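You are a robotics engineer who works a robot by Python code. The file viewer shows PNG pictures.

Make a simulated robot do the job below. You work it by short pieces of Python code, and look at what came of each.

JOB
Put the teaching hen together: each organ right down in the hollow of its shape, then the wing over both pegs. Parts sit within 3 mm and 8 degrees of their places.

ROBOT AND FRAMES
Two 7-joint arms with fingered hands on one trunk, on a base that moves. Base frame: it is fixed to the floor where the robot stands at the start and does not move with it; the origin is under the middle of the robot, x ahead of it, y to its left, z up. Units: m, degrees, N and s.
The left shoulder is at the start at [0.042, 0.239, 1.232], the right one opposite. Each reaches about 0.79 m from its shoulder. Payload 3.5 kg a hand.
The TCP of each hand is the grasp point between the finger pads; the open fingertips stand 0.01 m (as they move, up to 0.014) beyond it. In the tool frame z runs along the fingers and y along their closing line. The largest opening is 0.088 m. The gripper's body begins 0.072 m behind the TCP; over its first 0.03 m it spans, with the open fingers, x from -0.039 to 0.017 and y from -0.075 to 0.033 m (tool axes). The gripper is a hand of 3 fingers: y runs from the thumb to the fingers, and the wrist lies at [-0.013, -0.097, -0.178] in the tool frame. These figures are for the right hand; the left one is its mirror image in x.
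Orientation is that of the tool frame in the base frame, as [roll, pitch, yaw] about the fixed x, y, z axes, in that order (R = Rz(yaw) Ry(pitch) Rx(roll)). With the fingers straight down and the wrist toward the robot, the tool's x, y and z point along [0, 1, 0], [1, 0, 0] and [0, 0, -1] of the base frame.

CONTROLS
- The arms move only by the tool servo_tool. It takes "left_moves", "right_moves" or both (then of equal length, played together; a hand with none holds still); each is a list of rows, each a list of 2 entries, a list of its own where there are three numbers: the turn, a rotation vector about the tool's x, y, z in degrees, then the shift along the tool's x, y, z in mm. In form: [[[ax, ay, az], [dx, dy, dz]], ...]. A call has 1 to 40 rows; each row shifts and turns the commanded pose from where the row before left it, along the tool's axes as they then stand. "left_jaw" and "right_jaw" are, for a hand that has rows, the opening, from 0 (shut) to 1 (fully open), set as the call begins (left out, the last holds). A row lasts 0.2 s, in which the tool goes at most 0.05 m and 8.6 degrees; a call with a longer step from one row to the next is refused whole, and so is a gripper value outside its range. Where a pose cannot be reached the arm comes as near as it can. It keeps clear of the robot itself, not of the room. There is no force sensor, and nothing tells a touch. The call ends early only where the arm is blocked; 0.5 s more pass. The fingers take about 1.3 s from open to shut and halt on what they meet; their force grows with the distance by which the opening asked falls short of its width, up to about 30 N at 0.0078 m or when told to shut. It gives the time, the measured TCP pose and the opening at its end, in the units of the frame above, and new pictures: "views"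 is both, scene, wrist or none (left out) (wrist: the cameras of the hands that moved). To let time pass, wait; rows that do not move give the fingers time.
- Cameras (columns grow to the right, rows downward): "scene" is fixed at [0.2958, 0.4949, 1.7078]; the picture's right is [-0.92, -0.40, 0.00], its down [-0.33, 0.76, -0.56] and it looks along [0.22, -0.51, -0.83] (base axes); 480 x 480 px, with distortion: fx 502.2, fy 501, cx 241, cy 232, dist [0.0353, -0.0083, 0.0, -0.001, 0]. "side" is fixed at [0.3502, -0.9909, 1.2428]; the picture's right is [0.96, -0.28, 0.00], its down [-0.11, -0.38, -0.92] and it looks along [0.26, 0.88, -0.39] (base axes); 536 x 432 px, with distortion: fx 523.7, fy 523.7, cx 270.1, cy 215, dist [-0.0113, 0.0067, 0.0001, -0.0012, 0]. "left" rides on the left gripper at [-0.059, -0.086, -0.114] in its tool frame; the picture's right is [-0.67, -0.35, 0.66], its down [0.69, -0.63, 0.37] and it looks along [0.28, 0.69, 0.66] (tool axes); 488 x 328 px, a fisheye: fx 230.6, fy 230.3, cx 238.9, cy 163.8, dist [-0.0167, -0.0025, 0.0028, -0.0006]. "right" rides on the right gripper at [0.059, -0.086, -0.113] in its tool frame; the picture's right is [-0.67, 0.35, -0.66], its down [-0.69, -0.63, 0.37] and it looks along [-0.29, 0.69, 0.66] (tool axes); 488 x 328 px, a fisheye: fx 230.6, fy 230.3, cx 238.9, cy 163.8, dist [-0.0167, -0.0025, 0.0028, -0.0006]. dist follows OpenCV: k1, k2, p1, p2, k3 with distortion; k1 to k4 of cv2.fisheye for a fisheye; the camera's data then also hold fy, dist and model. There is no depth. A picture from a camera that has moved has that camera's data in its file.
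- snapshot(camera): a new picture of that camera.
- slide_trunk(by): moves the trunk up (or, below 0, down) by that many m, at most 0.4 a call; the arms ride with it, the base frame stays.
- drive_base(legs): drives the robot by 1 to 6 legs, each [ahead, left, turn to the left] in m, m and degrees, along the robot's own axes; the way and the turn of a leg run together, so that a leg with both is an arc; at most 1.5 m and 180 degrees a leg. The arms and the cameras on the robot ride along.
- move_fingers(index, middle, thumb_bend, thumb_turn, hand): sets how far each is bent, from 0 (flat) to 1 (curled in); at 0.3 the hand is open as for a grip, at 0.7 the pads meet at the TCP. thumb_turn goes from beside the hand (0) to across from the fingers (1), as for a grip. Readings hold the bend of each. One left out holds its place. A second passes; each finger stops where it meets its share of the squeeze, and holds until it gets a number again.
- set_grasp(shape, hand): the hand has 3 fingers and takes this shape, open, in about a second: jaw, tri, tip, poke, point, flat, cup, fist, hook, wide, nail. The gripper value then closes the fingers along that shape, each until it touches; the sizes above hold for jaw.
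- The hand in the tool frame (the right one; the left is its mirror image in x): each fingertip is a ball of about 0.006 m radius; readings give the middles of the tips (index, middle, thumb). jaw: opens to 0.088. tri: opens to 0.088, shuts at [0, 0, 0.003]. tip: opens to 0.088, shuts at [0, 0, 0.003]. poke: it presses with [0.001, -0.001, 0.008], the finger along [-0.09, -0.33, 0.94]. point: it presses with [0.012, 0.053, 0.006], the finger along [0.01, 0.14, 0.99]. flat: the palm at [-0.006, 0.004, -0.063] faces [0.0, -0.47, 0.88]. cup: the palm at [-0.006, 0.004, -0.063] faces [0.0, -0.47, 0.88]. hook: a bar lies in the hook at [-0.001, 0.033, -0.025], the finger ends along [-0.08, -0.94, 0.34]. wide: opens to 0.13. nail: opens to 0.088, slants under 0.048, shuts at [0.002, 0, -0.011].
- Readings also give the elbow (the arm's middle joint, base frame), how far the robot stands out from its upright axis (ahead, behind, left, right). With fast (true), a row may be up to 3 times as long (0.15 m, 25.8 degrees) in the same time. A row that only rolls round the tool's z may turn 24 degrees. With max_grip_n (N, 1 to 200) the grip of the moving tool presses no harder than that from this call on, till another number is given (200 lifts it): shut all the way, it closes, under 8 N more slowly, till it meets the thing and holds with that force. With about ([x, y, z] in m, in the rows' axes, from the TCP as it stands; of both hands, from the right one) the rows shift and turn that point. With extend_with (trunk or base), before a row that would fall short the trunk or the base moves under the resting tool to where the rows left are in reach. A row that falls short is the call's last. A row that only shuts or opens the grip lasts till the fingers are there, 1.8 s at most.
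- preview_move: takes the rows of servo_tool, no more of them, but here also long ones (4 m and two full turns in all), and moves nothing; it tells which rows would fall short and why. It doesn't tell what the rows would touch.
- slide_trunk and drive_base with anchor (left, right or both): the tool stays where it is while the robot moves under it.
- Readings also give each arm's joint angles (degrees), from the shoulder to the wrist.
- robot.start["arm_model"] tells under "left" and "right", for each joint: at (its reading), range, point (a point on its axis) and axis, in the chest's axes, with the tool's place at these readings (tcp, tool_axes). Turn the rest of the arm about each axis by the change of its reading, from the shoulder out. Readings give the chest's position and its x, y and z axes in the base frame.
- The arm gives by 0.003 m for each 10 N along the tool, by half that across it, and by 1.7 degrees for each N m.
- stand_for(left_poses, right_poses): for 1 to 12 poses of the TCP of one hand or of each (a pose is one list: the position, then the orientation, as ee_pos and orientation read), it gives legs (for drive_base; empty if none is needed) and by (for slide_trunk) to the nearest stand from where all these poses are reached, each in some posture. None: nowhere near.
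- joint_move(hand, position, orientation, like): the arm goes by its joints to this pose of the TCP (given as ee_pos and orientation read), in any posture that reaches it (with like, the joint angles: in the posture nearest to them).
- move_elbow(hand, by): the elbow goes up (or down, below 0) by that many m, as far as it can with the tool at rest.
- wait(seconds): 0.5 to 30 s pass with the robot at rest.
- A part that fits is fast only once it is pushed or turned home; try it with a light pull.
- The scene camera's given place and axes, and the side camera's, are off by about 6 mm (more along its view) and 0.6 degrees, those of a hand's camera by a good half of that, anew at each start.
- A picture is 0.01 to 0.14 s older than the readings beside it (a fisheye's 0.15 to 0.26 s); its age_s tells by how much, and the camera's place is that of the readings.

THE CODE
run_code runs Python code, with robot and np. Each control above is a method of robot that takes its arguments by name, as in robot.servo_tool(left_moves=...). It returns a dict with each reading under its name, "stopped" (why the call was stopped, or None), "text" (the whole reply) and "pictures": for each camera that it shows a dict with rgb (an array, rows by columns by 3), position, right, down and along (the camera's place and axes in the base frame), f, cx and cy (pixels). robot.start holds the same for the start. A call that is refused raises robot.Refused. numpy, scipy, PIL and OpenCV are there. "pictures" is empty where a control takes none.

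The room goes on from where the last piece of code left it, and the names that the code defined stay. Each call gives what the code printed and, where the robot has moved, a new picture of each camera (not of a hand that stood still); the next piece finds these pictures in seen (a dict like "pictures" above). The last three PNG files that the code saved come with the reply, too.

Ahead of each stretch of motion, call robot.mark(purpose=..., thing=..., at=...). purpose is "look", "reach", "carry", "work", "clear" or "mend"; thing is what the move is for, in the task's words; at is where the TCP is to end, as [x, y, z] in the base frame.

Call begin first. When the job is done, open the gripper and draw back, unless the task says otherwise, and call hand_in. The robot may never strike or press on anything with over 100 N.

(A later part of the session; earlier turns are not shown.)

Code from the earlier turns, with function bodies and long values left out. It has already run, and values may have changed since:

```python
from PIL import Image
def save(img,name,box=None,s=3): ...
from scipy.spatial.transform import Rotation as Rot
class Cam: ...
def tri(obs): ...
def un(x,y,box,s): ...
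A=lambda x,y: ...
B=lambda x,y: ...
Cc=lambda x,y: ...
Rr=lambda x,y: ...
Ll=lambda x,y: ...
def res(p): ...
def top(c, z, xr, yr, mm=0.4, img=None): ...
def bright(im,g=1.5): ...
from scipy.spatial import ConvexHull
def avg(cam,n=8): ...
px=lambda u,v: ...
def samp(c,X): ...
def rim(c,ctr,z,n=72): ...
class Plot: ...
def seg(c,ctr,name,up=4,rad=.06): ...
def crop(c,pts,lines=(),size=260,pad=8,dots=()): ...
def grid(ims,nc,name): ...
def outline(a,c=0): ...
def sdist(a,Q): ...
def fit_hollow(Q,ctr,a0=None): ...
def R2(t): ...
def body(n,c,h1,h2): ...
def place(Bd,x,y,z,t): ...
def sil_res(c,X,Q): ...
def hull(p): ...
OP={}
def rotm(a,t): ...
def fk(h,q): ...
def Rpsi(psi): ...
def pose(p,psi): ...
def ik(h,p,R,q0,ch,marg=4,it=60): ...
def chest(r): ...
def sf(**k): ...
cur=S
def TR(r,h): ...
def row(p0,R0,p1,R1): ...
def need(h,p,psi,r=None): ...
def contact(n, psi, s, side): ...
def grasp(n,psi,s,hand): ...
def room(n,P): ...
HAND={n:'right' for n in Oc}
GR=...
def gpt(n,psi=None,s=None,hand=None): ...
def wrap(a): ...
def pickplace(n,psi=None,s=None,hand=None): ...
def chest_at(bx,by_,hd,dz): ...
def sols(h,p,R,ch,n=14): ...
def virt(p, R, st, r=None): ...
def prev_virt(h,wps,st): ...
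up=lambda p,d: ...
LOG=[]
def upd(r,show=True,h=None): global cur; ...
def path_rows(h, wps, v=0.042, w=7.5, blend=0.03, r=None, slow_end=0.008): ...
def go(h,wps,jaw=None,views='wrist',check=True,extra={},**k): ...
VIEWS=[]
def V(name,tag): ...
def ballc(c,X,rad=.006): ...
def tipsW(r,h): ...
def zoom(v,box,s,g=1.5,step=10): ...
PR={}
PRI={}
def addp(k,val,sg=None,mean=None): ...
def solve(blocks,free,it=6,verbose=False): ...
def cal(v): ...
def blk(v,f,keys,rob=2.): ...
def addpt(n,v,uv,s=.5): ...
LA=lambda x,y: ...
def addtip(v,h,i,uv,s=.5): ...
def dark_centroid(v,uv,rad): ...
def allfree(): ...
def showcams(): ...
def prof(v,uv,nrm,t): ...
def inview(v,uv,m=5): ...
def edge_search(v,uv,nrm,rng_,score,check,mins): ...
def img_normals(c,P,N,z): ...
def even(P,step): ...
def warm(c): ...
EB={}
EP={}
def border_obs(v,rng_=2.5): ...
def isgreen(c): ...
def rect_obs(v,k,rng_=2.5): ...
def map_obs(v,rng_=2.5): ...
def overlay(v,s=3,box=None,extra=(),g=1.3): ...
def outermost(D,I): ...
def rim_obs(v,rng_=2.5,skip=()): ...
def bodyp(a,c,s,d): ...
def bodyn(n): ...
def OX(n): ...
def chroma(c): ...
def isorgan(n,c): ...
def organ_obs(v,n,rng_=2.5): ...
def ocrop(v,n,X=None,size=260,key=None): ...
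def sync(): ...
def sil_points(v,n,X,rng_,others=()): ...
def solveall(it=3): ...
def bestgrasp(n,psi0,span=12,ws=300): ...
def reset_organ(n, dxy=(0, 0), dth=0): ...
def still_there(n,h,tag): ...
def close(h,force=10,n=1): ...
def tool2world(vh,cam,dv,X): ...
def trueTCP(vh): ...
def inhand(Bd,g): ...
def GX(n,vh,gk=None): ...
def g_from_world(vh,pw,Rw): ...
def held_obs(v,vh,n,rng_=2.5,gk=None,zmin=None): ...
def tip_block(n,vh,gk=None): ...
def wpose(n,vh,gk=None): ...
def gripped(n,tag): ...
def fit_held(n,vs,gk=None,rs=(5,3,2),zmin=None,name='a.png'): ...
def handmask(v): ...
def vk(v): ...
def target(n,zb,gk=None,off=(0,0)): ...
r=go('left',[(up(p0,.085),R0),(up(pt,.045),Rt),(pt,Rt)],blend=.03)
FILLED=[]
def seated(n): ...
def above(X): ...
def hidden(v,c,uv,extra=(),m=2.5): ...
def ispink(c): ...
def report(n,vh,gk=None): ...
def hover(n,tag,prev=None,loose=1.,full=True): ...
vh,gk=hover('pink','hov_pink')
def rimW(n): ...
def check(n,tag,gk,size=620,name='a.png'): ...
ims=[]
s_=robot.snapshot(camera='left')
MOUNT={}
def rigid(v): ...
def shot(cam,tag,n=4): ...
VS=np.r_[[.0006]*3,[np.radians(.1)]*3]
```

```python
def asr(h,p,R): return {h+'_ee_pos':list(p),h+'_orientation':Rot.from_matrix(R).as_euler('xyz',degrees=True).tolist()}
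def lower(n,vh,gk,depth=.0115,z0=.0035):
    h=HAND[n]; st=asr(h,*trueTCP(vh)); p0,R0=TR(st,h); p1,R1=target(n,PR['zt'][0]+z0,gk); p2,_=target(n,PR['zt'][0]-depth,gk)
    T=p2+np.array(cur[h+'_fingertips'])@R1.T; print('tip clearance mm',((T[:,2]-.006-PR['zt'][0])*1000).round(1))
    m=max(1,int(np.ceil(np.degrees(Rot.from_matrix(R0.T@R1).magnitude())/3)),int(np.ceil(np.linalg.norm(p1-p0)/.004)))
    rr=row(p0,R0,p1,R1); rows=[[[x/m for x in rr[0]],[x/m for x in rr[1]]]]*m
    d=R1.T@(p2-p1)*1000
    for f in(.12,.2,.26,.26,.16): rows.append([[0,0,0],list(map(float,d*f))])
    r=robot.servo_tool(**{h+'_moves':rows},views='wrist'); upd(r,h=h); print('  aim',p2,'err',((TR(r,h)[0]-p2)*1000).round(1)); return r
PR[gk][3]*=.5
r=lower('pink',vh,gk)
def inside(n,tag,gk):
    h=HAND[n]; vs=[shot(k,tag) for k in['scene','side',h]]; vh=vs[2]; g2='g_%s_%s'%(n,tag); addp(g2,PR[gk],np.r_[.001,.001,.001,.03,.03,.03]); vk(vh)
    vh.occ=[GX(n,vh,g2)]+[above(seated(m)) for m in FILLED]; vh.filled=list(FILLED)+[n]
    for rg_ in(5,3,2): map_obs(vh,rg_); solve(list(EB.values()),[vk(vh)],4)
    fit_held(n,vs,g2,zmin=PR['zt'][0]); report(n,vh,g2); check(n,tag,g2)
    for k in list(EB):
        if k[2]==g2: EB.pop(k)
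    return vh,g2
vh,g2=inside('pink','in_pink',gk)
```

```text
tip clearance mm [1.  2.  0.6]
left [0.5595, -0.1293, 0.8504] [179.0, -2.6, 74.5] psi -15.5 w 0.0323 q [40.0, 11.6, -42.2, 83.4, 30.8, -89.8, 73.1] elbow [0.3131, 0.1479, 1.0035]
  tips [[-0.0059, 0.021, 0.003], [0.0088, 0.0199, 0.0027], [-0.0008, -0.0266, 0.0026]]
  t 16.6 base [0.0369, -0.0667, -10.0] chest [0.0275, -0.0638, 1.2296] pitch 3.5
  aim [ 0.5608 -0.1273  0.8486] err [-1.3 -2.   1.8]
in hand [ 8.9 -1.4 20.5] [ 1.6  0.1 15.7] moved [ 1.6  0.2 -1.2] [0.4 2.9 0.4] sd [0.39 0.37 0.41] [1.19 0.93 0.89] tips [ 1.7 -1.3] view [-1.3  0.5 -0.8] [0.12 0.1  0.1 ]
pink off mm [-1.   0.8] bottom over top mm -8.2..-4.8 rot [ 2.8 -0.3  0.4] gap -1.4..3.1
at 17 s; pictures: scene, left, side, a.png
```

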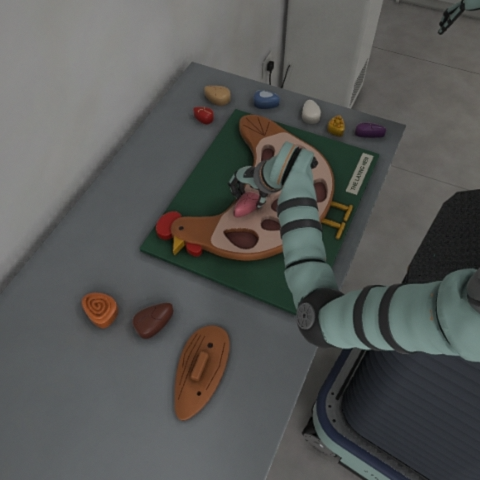

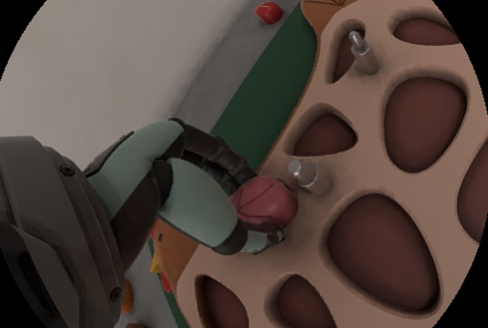

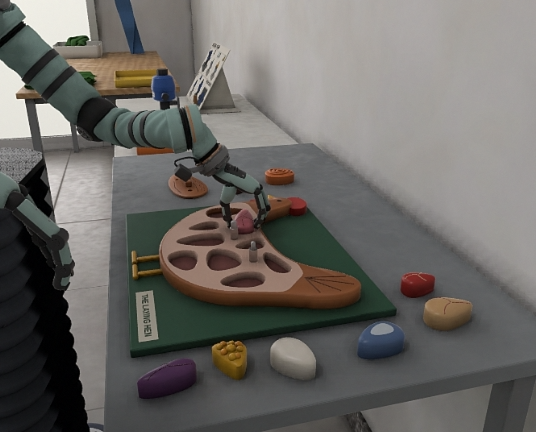

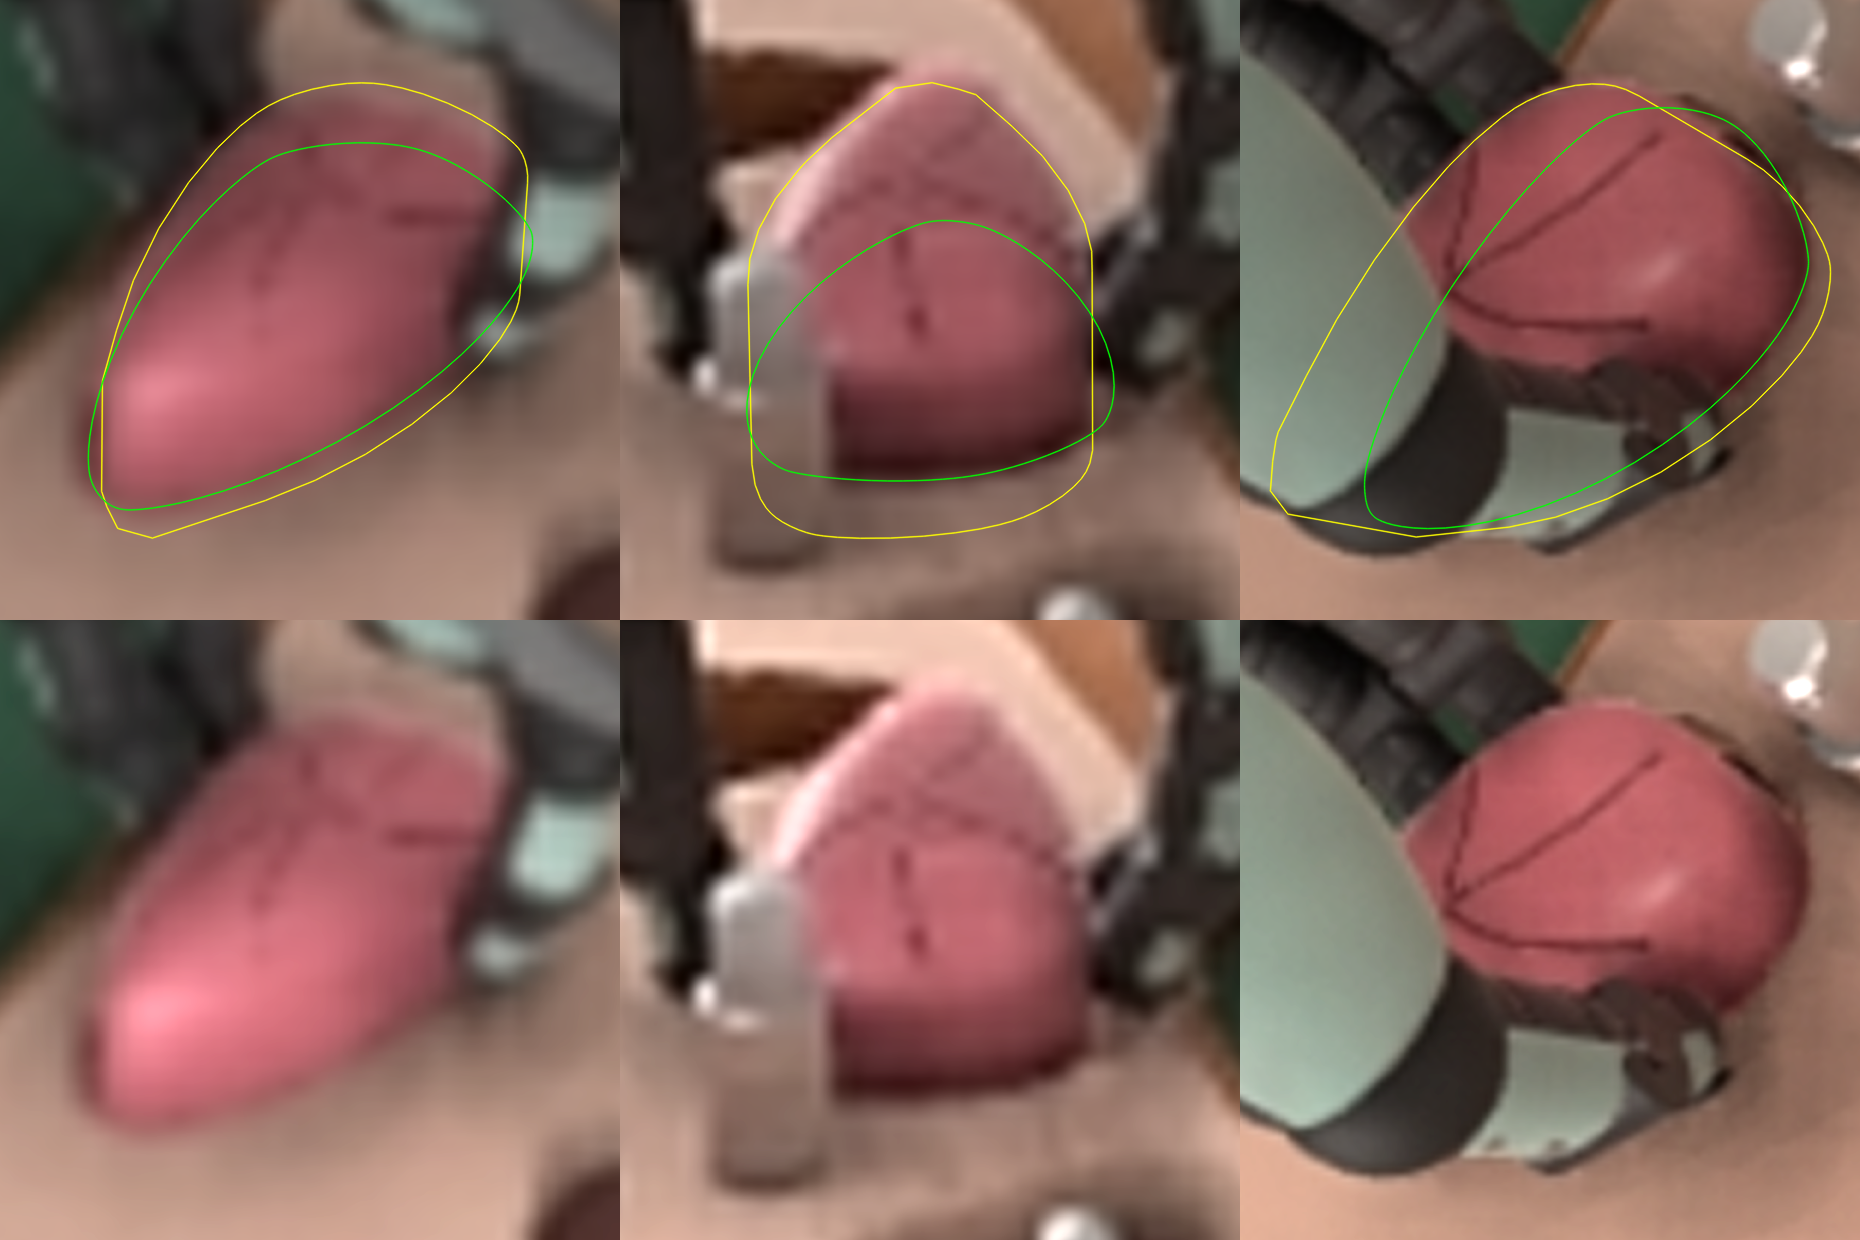

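```python
for t in('hov_pink','in_pink'):
    v=V('left',t); p,R=trueTCP(v); print(t,p,np.degrees(Rot.from_matrix(R).as_euler('xyz')).round(2),'tips above top',((p+np.array(v.r['left_fingertips'])@R.T)[:,2]-.006-PR['zt'][0]).round(4))
report('pink',vh,gk); print(target('pink',PR['zt'][0]-.0115,gk)[0],np.degrees(Rot.from_matrix(target('pink',0,gk)[1]).as_euler('xyz')))
grid([zoom(V('left',t),(215,155,320,260),7,1.8) for t in('hov_pink','in_pink')],2,'c.png')
Image.fromarray(overlay(vh,4,(150,0,488,328),[],1.5)).save('b.png')
print(r['text'])
```

```text
hov_pink [ 0.5608 -0.129   0.8655] [-179.96    0.09   75.97] tips above top [0.0178 0.018  0.0182]
in_pink [ 0.5592 -0.1279  0.8521] [178.91  -2.71  74.65] tips above top [0.0045 0.0054 0.0042]
pink off mm [-1.6 -0.6] bottom over top mm -8.1..-7.9 rot [-0.1  0.2 -0.1] gap -0.4..4.0
[ 0.5608 -0.1273  0.8486] [178.7728  -2.8251  74.7244]
time_s: 16.6
left_ee_pos: [0.5595, -0.1293, 0.8504]
left_orientation: [179.0, -2.6, 74.5]
left_gripper_width: 0.0323
left_shape: jaw
left_bend: [0.57, 0.58, 0.55, 1.0]
left_fingertips: [[-0.0059, 0.021, 0.003], [0.0088, 0.0199, 0.0027], [-0.0008, -0.0266, 0.0026]]
left_joint angles: [40.0, 11.6, -42.2, 83.4, 30.8, -89.8, 73.1]
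left_elbow: [0.3131, 0.1479, 1.0035]
right_ee_pos: [0.2465, -0.5848, 1.0352]
right_orientation: [-179.8, -0.2, 80.1]
right_gripper_width: 0.0875
right_shape: jaw
right_bend: [0.3, 0.3, 0.3, 0.97]
right_fingertips: [[0.0048, 0.0492, 0.0013], [-0.0093, 0.0497, 0.0029], [-0.0003, -0.0506, 0.0017]]
right_joint angles: [-22.8, 54.5, 44.2, 128.8, 99.1, -99.0, 36.8]
right_elbow: [-0.1056, -0.5401, 1.0866]
left joints allow a turn about the tool's z of: [110.0, -50.0]
trunk travel left (down, up): [-0.305, 0.15]
robot x, y, heading: [0.0369, -0.0667, -10.0]
stands out: [0.576, 0.241, 0.325, 0.569]
chest position: [0.0275, -0.0638, 1.2296]
chest axes: [[0.983, -0.1727, -0.0618], [0.1732, 0.9849, 0.0022], [0.0605, -0.0128, 0.9981]]
at 17 s; pictures: c.png, b.png
```

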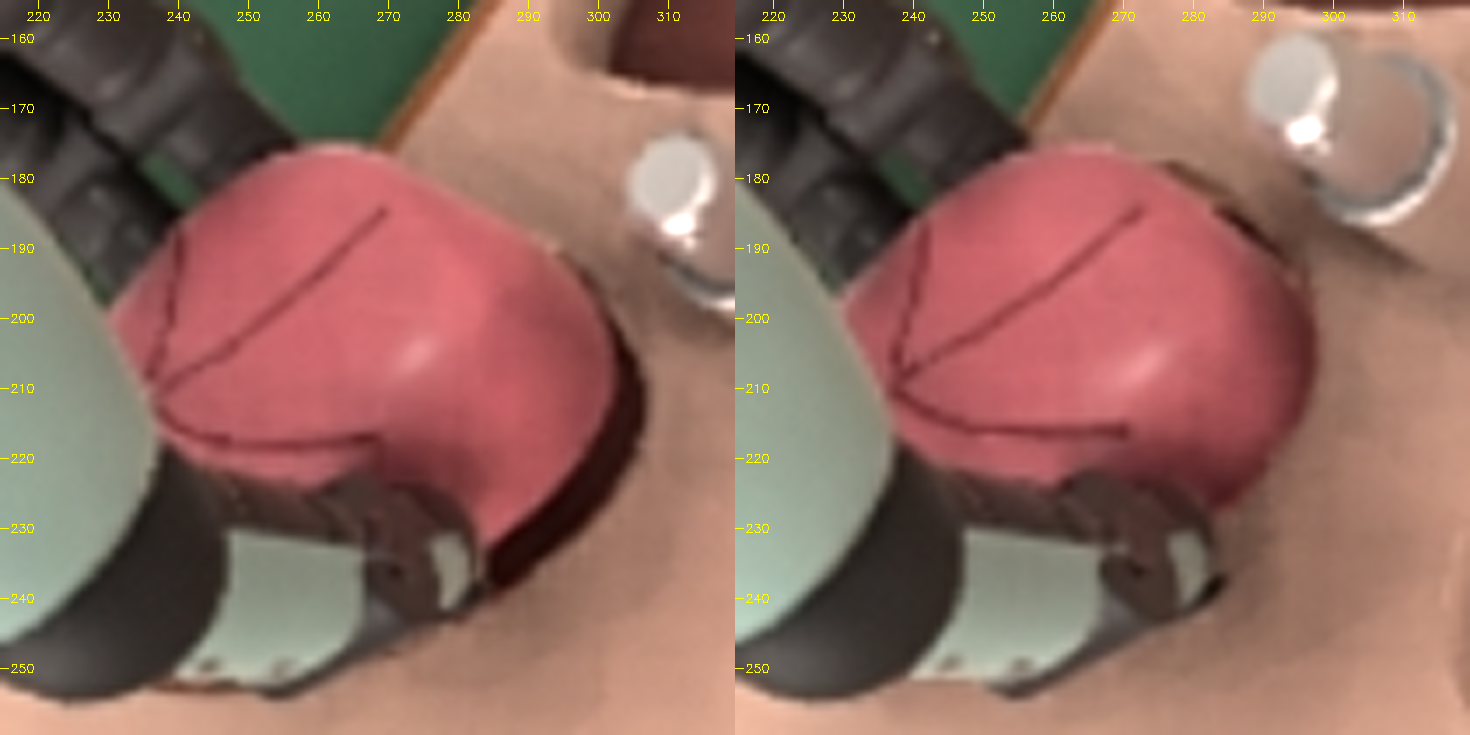

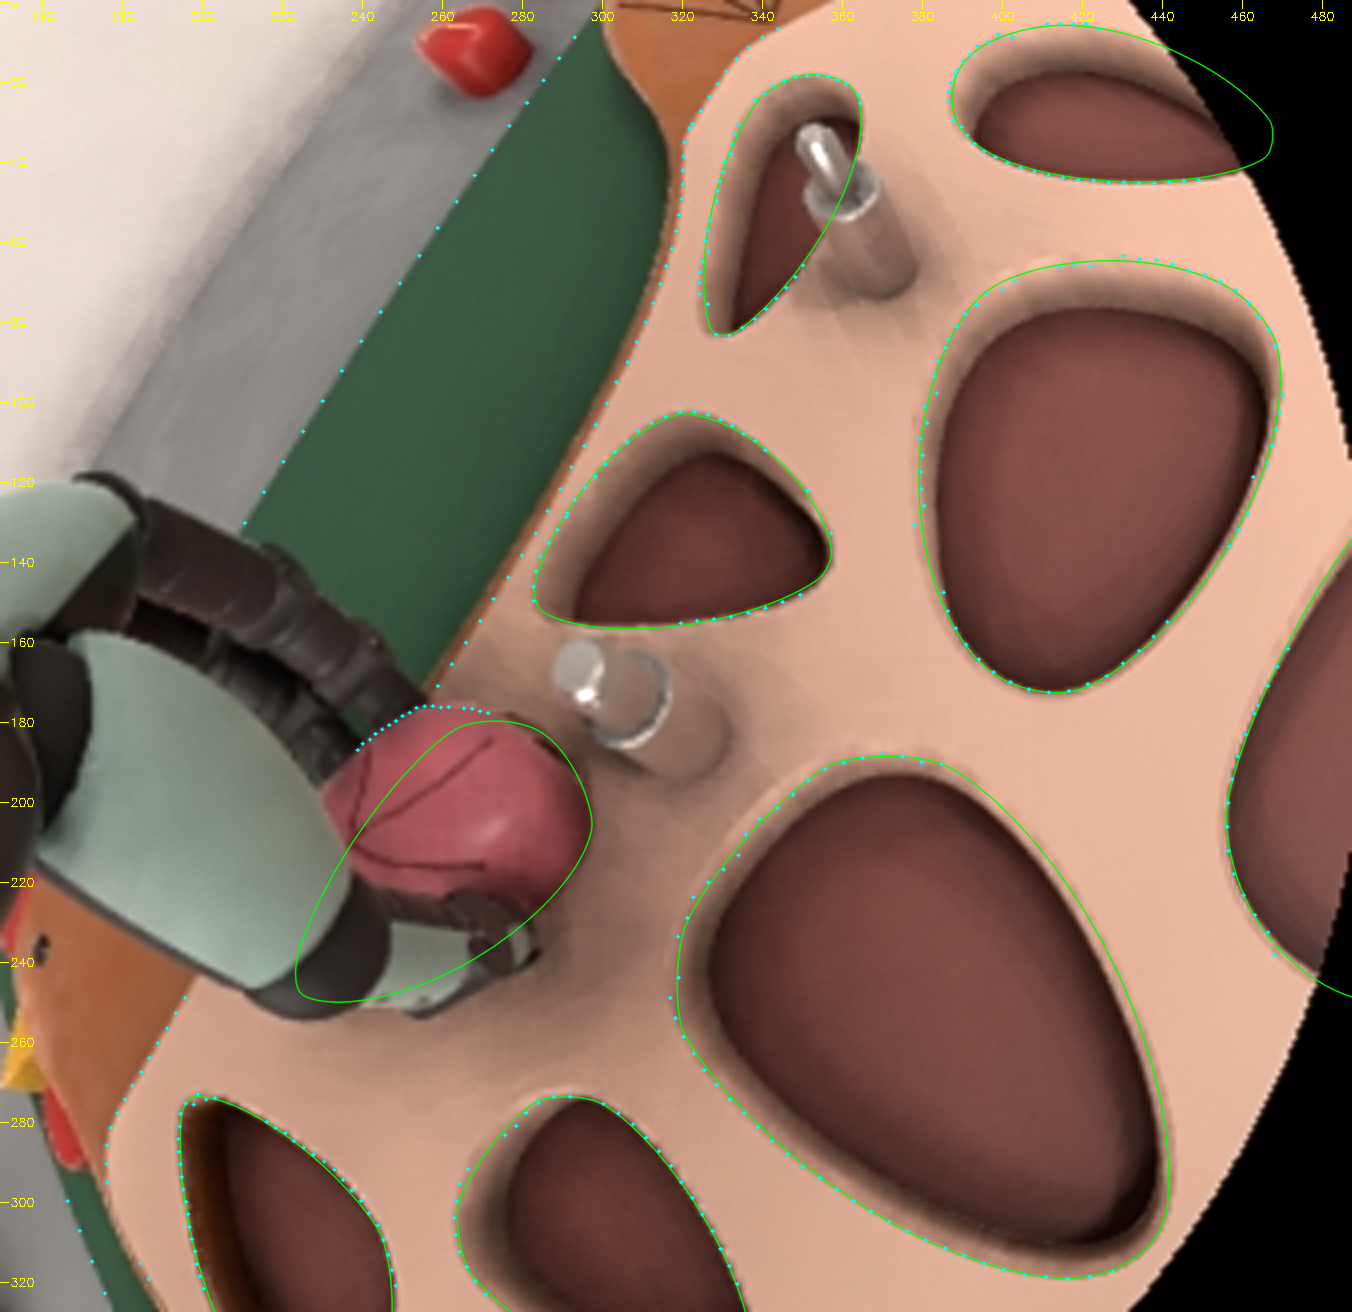

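```python
def surf(n,vh,gk,uv):
    pw,Rw=wpose(n,vh,gk); c=cal(vh); Hh=ConvexHull(bodyn(n)).equations; o=Rw.T@(c.pos-pw); out=[]
    for d in c.ray(np.array(uv,float))@Rw:
        den=Hh[:,:3]@d; t=(-(Hh[:,:3]@o+Hh[:,3])/den)[den<0].max(); out.append(o+t*d)
    return np.array(out)
VP=surf('pink',V('left','grip_pink'),'g_pink',[(270.9,186.9),(269.5,218.8),(238.1,211.6)]); print(VP)
def vein_block(vh,gk,uv):
    c=vh.adj(PR['cam_'+vh.name]); p,R=TR(vh.r,vh.name)
    return (lambda g:((c.proj(p+inhand(VP,g)@R.T)-np.array(uv))/.3).ravel(),[gk],3.)
for tag,uv in (('hov_pink',[(269.5,184.5),(268.5,217.1),(237.4,210.5)]),('in_pink',[(272.6,184.1),(270.6,216.2),(237.8,209.8)])):
    v=V('left',tag); addp('g_t',PR['g_pink'],[.0012,.001,.001,.03,.15,.03]); sd=solve([vein_block(v,'g_t',uv),tip_block('pink',v,'g_t')],['g_t'],6)
    print(tag,(PR['g_t'][:3]*1000).round(1),np.degrees(PR['g_t'][3:]).round(1),np.degrees(sd['g_t'][3:]).round(1)); report('pink',v,'g_t')
    check('pink',tag,'g_t',name='a.png' if tag=='hov_pink' else 'b.png')
```

```text
[[-0.0064 -0.025   0.0247]
 [-0.0203 -0.01    0.0248]
 [ 0.0016  0.0017  0.0269]]
hov_pink [ 7.  -1.3 20.1] [ 0.2 -1.5 14.1] [0.9 1.  0.6]
pink off mm [-0.7 -2.9] bottom over top mm 5.6..7.6 rot [-1.5  0.6  0.1] gap -1.4..5.3
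in_pink [ 8.  -1.7 19.4] [ 0.3  3.3 14.6] [1.  1.1 0.6]
pink off mm [-1.6  0. ] bottom over top mm -9.0..-1.6 rot [ 5.6 -2.3 -0.7] gap -0.5..3.5
at 17 s; pictures: a.png, b.png
```

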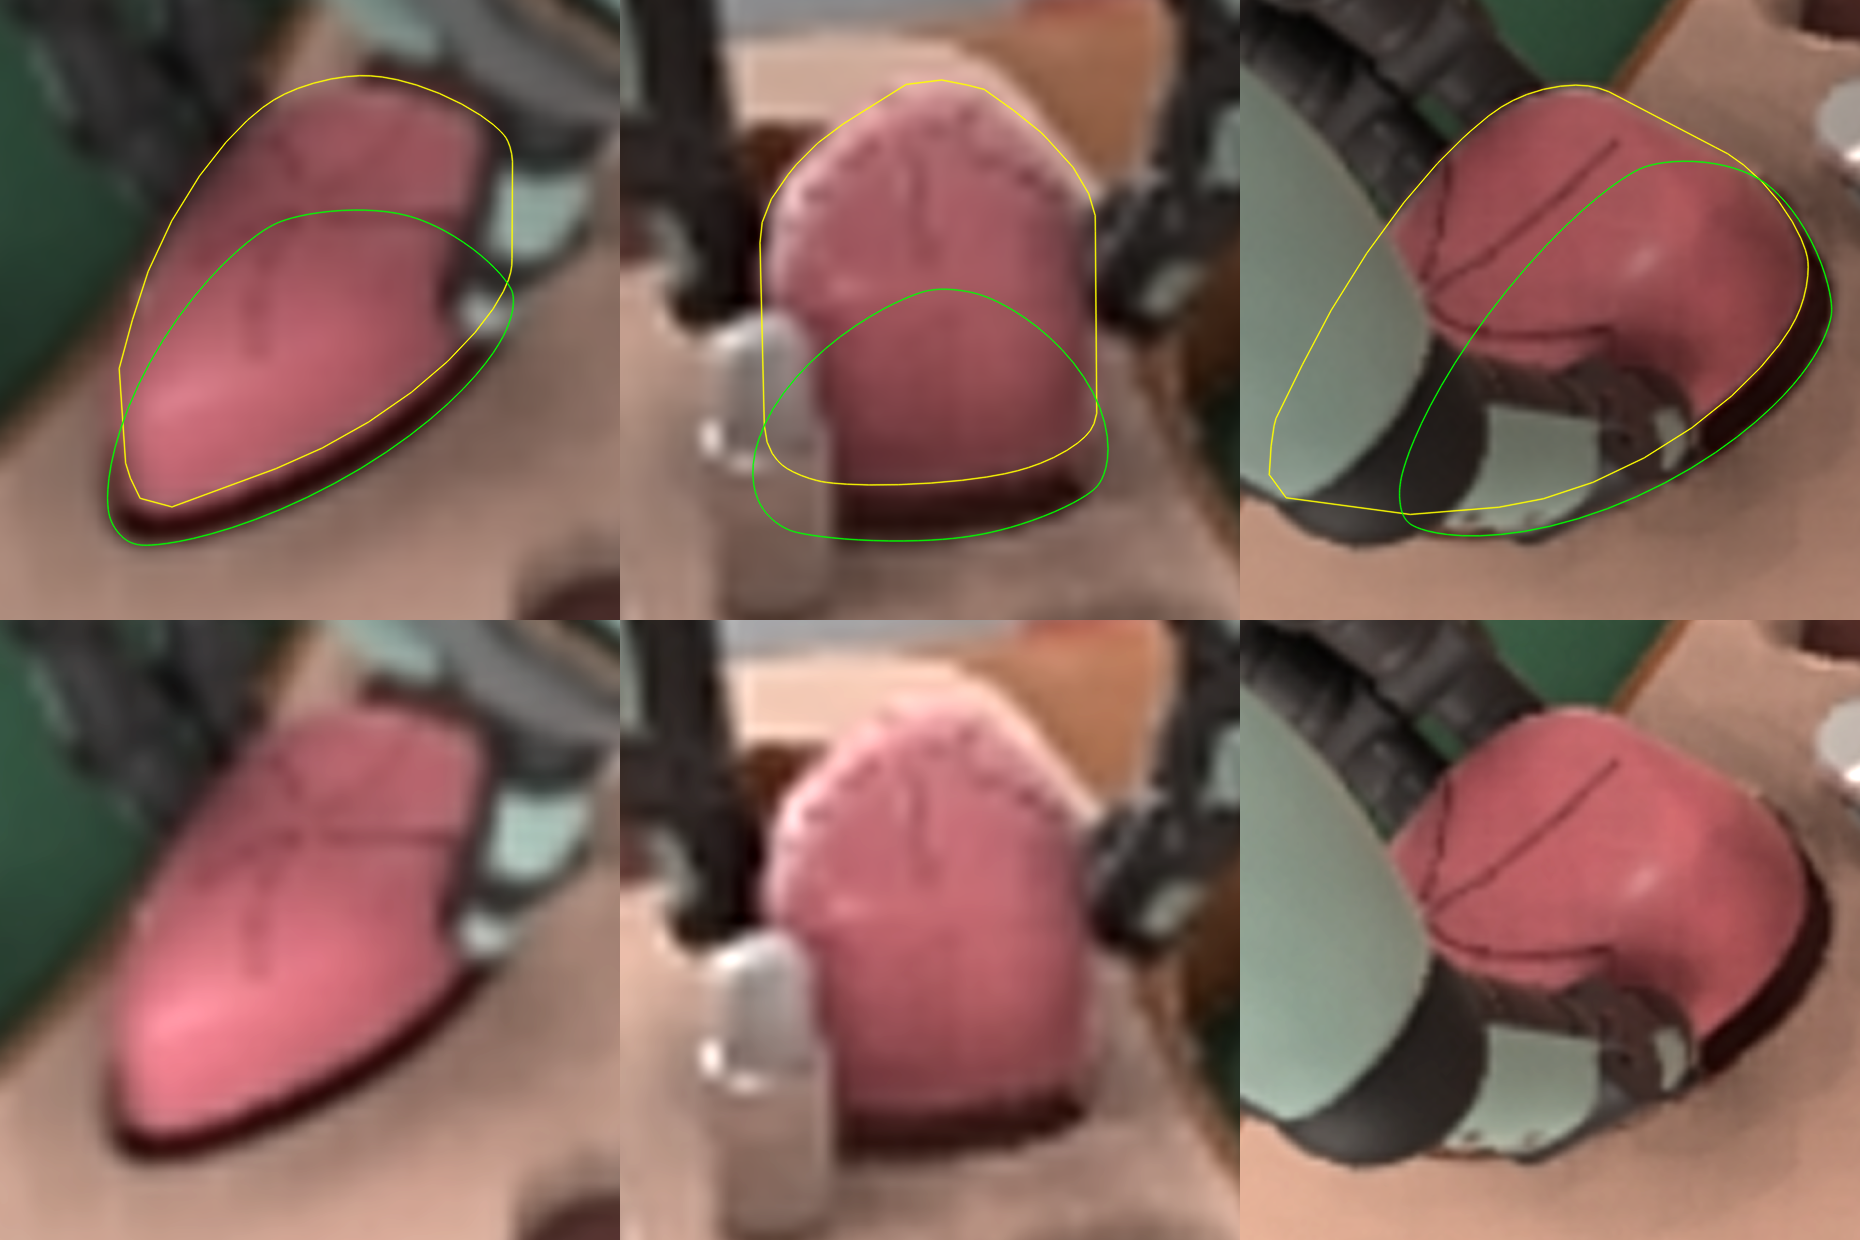

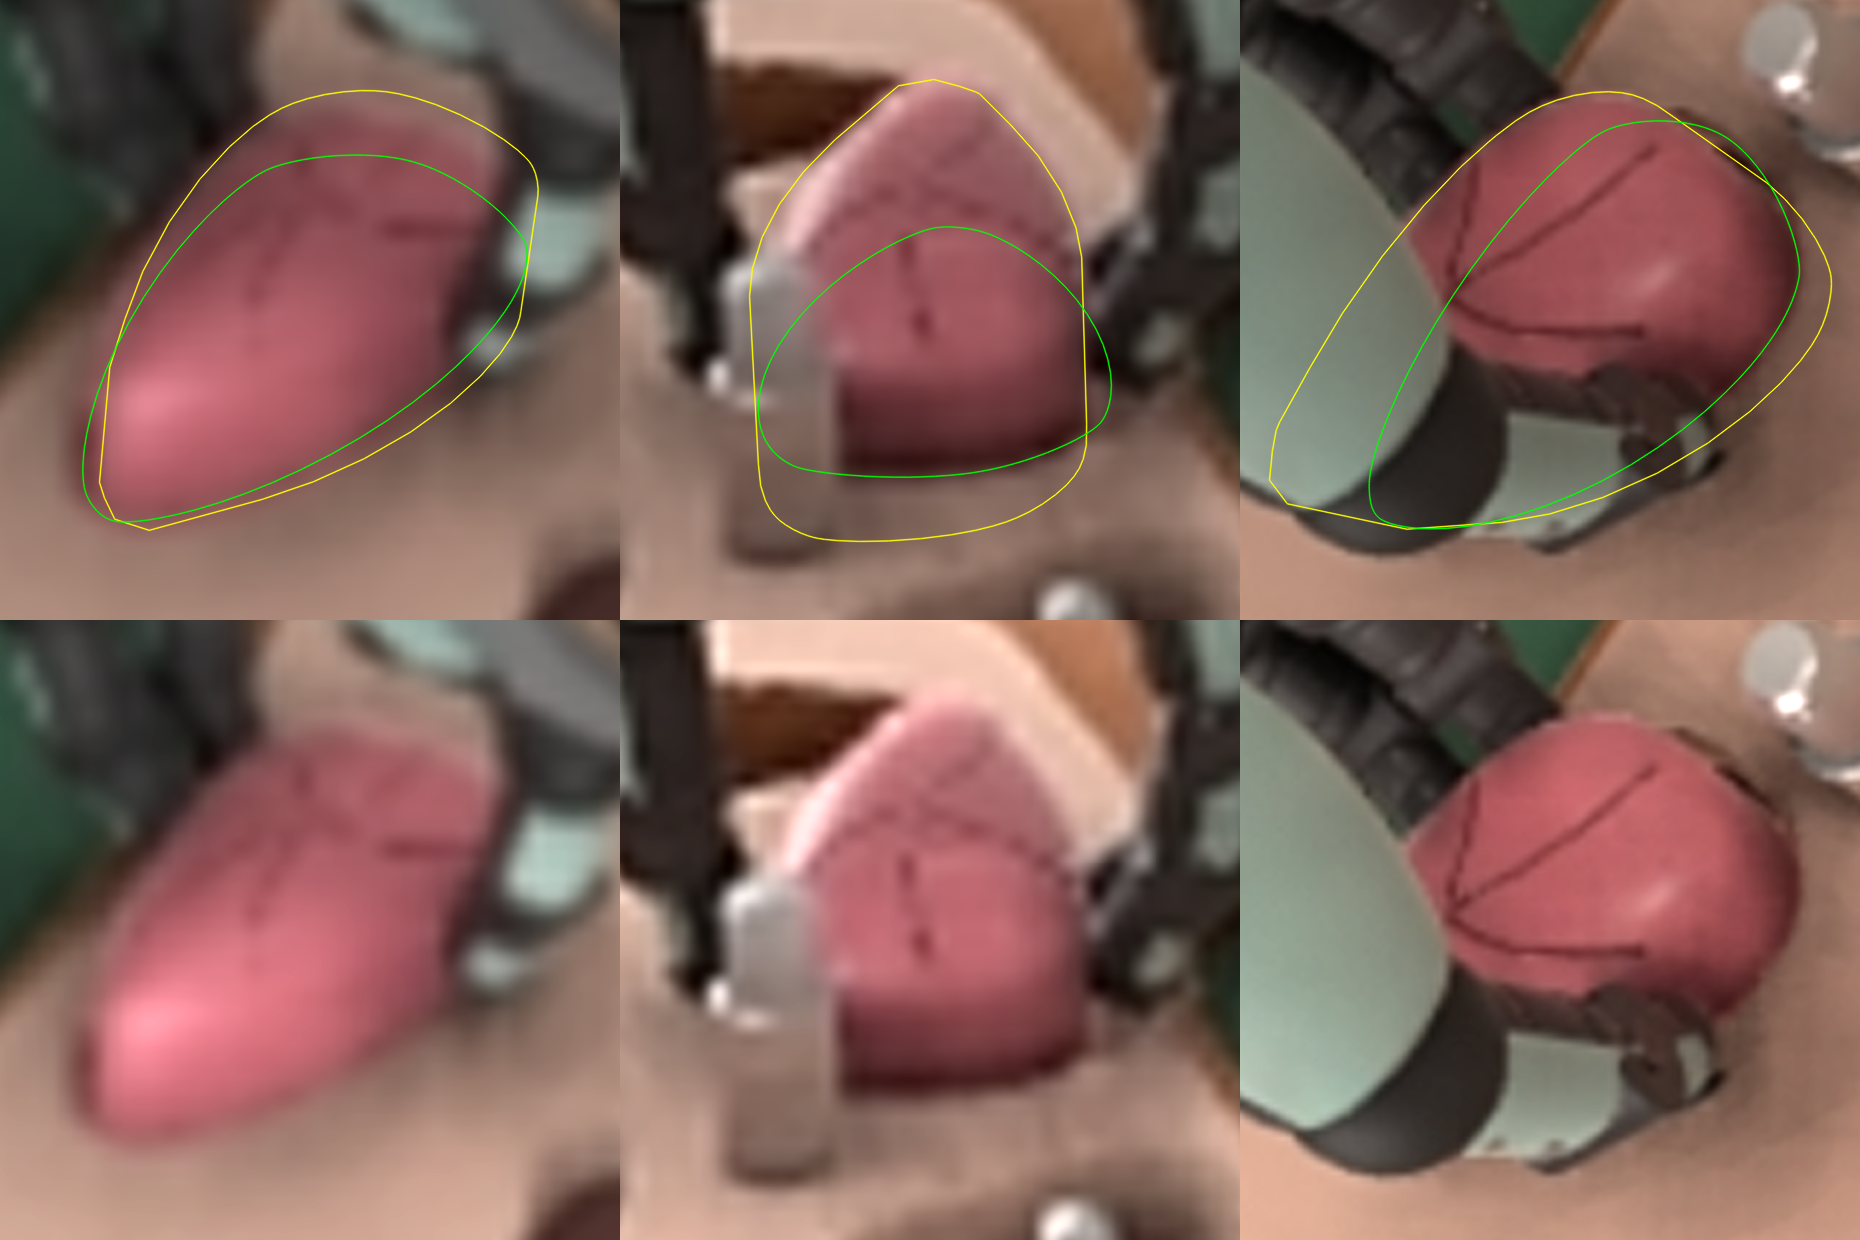

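```python
def nudge(h,steps,vh=None,jaw=None,views='wrist'):
    # steps: (shift in mm, turn in degrees), both in base axes
    R=(trueTCP(vh) if vh is not None else TR(cur,h))[1]; rows=[]
    for d,a_ in steps:
        rv=R.T@np.array(a_,float); rows.append([rv.tolist(),(R.T@np.array(d,float)).tolist()]); R=R@Rot.from_rotvec(np.radians(rv)).as_matrix()
    kw={h+'_moves':rows}
    if views: kw['views']=views
    if jaw is not None: kw[h+'_jaw']=float(jaw)
    return upd(robot.servo_tool(**kw),h=h)
r=nudge('left',[((1.,-.4,1.),(0,0,0)),((1.2,-.4,0),(0,0,0)),((0,0,0),(-1.5,.5,0)),((0,0,-.7),(-1.5,.5,0)),((0,0,-.5),(0,0,0))],vh)
PR['g_t']=PR['g_t'].copy()
vh,g2=inside('pink','in_pink2','g_t'); print(trueTCP(vh)[0])
grid([zoom(V('left',t),(215,155,320,260),7,1.8) for t in('in_pink','in_pink2')],2,'c.png')
```

```text
left [0.5617, -0.1278, 0.8496] [179.3, 0.2, 74.7] psi -15.3 w 0.0323 q [39.5, 12.3, -41.2, 83.3, 32.0, -87.0, 72.3] elbow [0.3128, 0.1528, 0.9978]
  tips [[-0.0055, 0.0206, 0.0032], [0.0095, 0.0188, 0.0026], [-0.0008, -0.0273, 0.0024]]
  t 17.8 base [0.0369, -0.0667, -10.0] chest [0.0282, -0.0614, 1.2295] pitch 3.5
in hand [ 7.7 -1.5 21. ] [-1.4 -0.5 16.6] moved [-0.4  0.2  1.5] [-1.6 -3.9  2. ] sd [0.34 0.44 0.42] [1.25 0.87 0.92] tips [ 1.8 -1.1] view [-0.7  1.  -0.8] [0.03 0.1  0.09]
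pink off mm [ 0.5 -0.2] bottom over top mm -10.9..-9.2 rot [-1.3 -1.8  1.4] gap -0.2..2.9
[ 0.5615 -0.1268  0.8497]
at 18 s; pictures: scene, side, a.png, c.png
```

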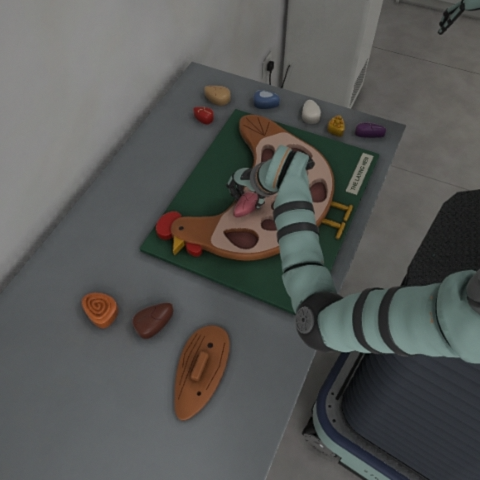

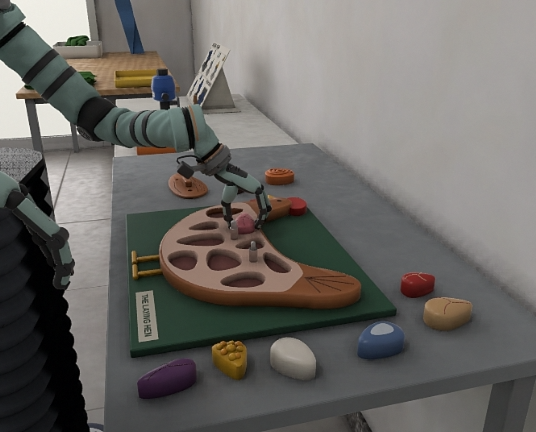

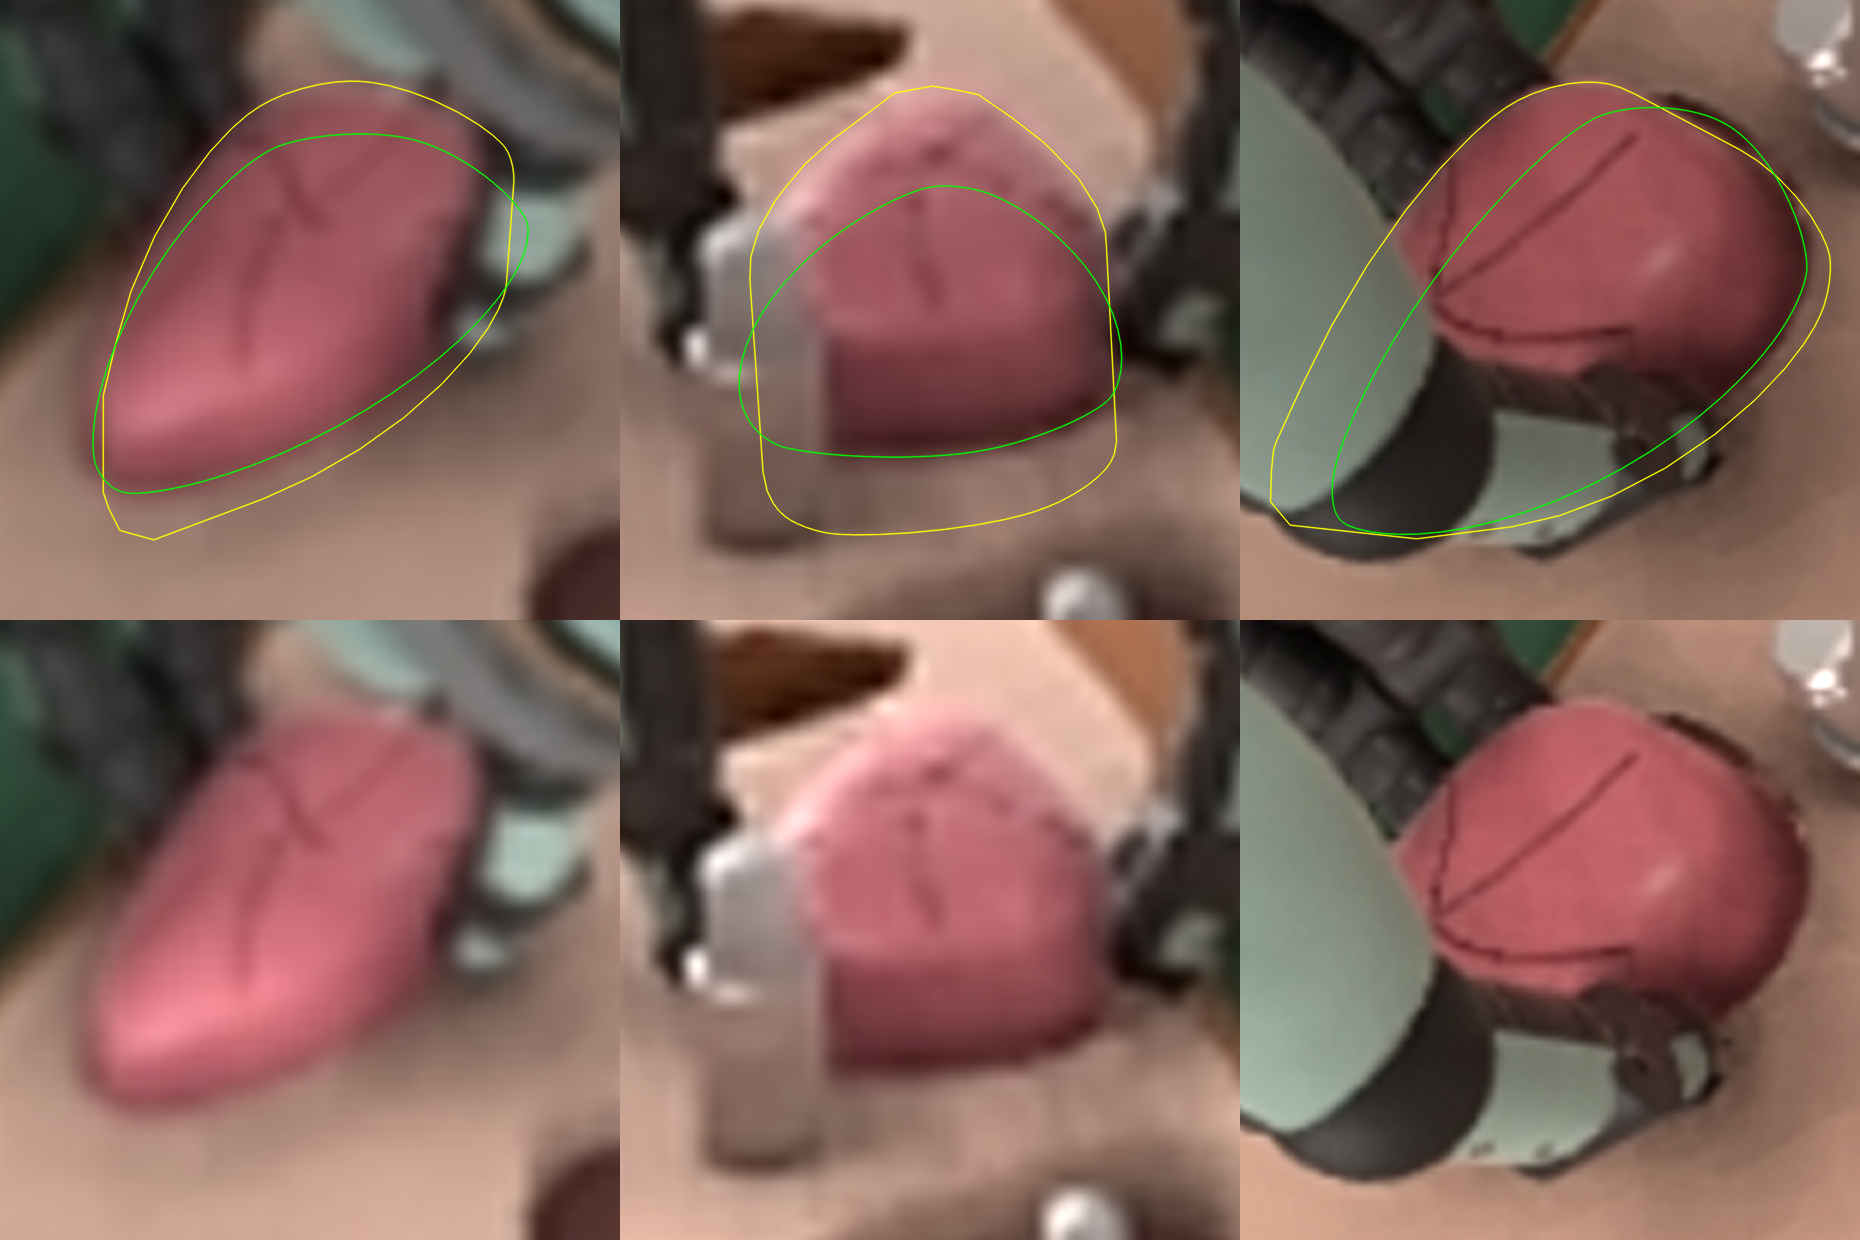

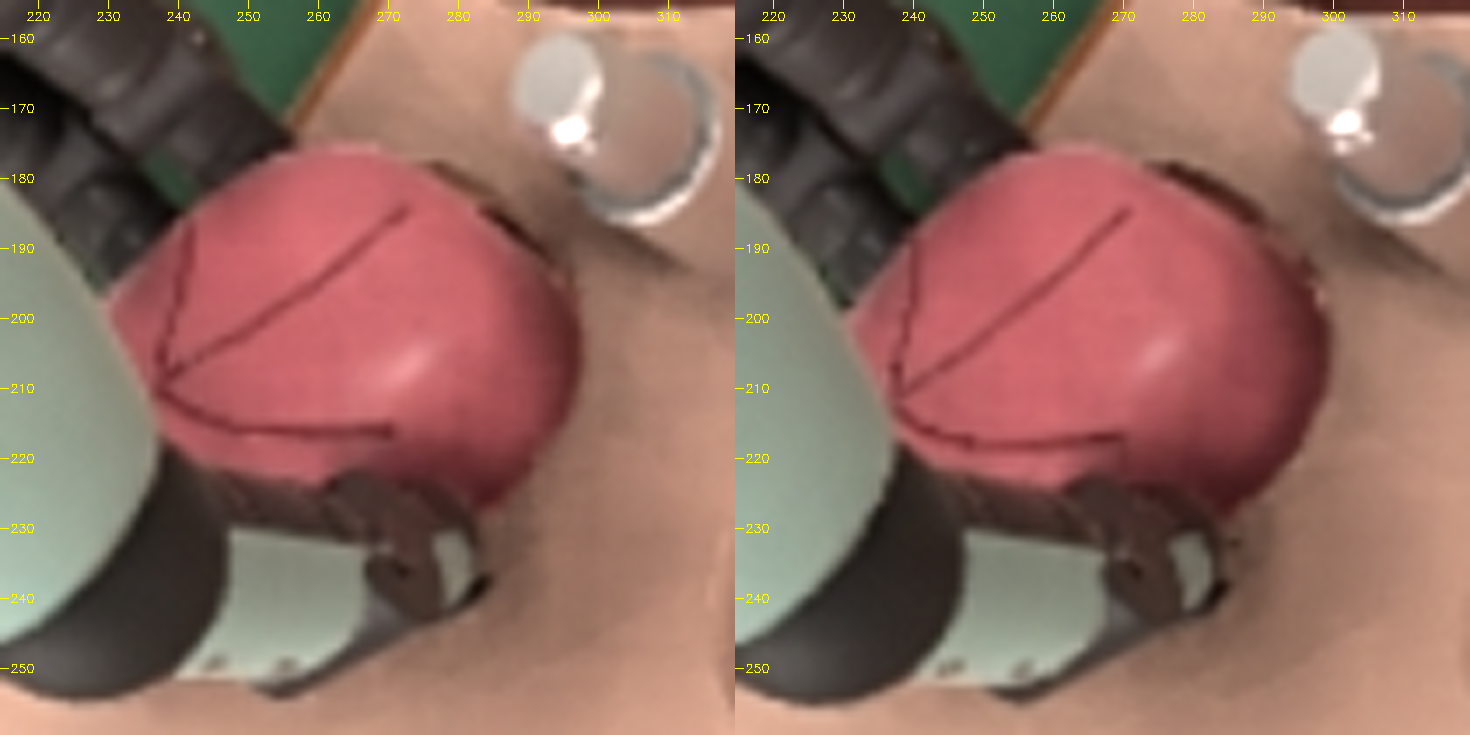

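```python
def jawfor(w): return float(np.clip((w+.0005)/.0905,0,1))
def release(n,extra=.010):
    h=HAND[n]; p,_=TR(cur,h); robot.mark(purpose='clear',thing=NAME[n],at=[float(v) for v in up(p,.05)])
    r=robot.servo_tool(**{h+'_moves':[[[0,0,0],[0,0,0]]],h+'_jaw':jawfor(gpt(n)[1]+extra)}); upd(r,h=h); FILLED.append(n)
NAME={'pink':'pink organ (lung)','brown':'brown organ (liver)','orange':'orange organ (intestine)','purple':'purple organ (kidney)','yellow':'yellow organ (ovary)','white':'white organ (egg)','blue':'blue organ (gizzard)','tan':'tan organ (crop)','red':'red organ (heart)'}
def picktarget(n):
    (a,pa),_=pickplace(n); a[2]=PR['ztab'][0]+.0215; return a,pa
def look_organ(n,tag,rs=(5,3,2)):
    h=HAND[n]; vs=[shot(k,tag) for k in['scene','side',h]]; vh=vs[2]; vh.occ=[above(seated(m)) for m in FILLED]; vh.filled=list(FILLED); vk(vh); old=OP[n].copy()
    map_obs(vh,3); solve(list(EB.values()),[vk(vh)],3)
    for rg_ in rs: organ_obs(vh,n,rg_); solve(list(EB.values()),[vk(vh),'o_'+n],3)
    solveall(2); sync(); print(n,OP[n][:2],'%.1f'%np.degrees(OP[n][2]),'changed',((OP[n]-old)*[1000,1000,57.3]).round(1),'view',(PR[vk(vh)][:3]*1000).round(1),PR['s_'+n],len(EP.get((h,tag,'o_'+n),[])))
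    grid([ocrop(v,n,size=450) for v in vs],3,'a.png'); return vh
def seat_check(ns,tag,name='b.png',cams=('scene','side')):
    ims=[]
    for k in cams:
        v=V(k,tag); c=cal(v)
        for n in ns: h=hull(c.proj(above(seated(n)))); ims.append(crop(c,h,[(h,(0,255,0))],min(400,1800//len(ns)),6))
    grid(ims,len(ns),name)
release('pink')
sync(); GR['brown']=bestgrasp('brown',-95); a,pa=picktarget('brown'); p0,R0=TR(cur,'left')
robot.mark(purpose='reach',thing=NAME['brown'],at=[float(v) for v in a])
r=go('left',[(up(p0,.05),R0),(up(a,.075),pa),(up(a,.04),pa)],jaw=jawfor(.074),blend=.025)
vh=look_organ('brown','prebrown'); seat_check(['pink'],'prebrown')
```

```text
left [0.5621, -0.1282, 0.8498] [179.3, 0.2, 74.7] psi -15.3 w 0.048 q [39.5, 12.3, -41.2, 83.3, 32.0, -86.9, 72.3] elbow [0.3128, 0.1528, 0.9978]
  tips [[-0.0042, 0.0292, 0.0032], [0.009, 0.0297, 0.0025], [-0.0004, -0.0325, 0.0035]]
  t 18.9 base [0.0369, -0.0667, -10.0] chest [0.0286, -0.0615, 1.2295] pitch 3.6
brown psi -89.0 s 11 ang [1, -13, 11] df -0.9 ['red:5', 'orange:8', 'orange:6'] w 50.4
left [0.632, 0.1985, 0.8586] [-179.8, 0.2, 68.8] psi -21.2 w 0.0726 q [25.7, 48.1, -19.9, 83.2, 66.6, -63.8, 22.3] elbow [0.2801, 0.3485, 1.051]
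  tips [[-0.0045, 0.0418, 0.004], [0.0087, 0.0426, 0.0027], [0.0006, -0.0432, 0.0031]]
  t 22.2 base [0.0369, -0.0667, -10.0] chest [0.029, -0.0607, 1.2295] pitch 3.6
  rows 12 err mm [-0.4  0.3 -4.1] deg [-0.11  0.26 -0.12]
brown [0.6263 0.1885] 67.5 changed [-0.3 -0.1 -0.5] view [-0.5  0.5  0.1] [0.0219 0.0049] 112
at 22 s; pictures: scene, left, side, a.png, b.png
```

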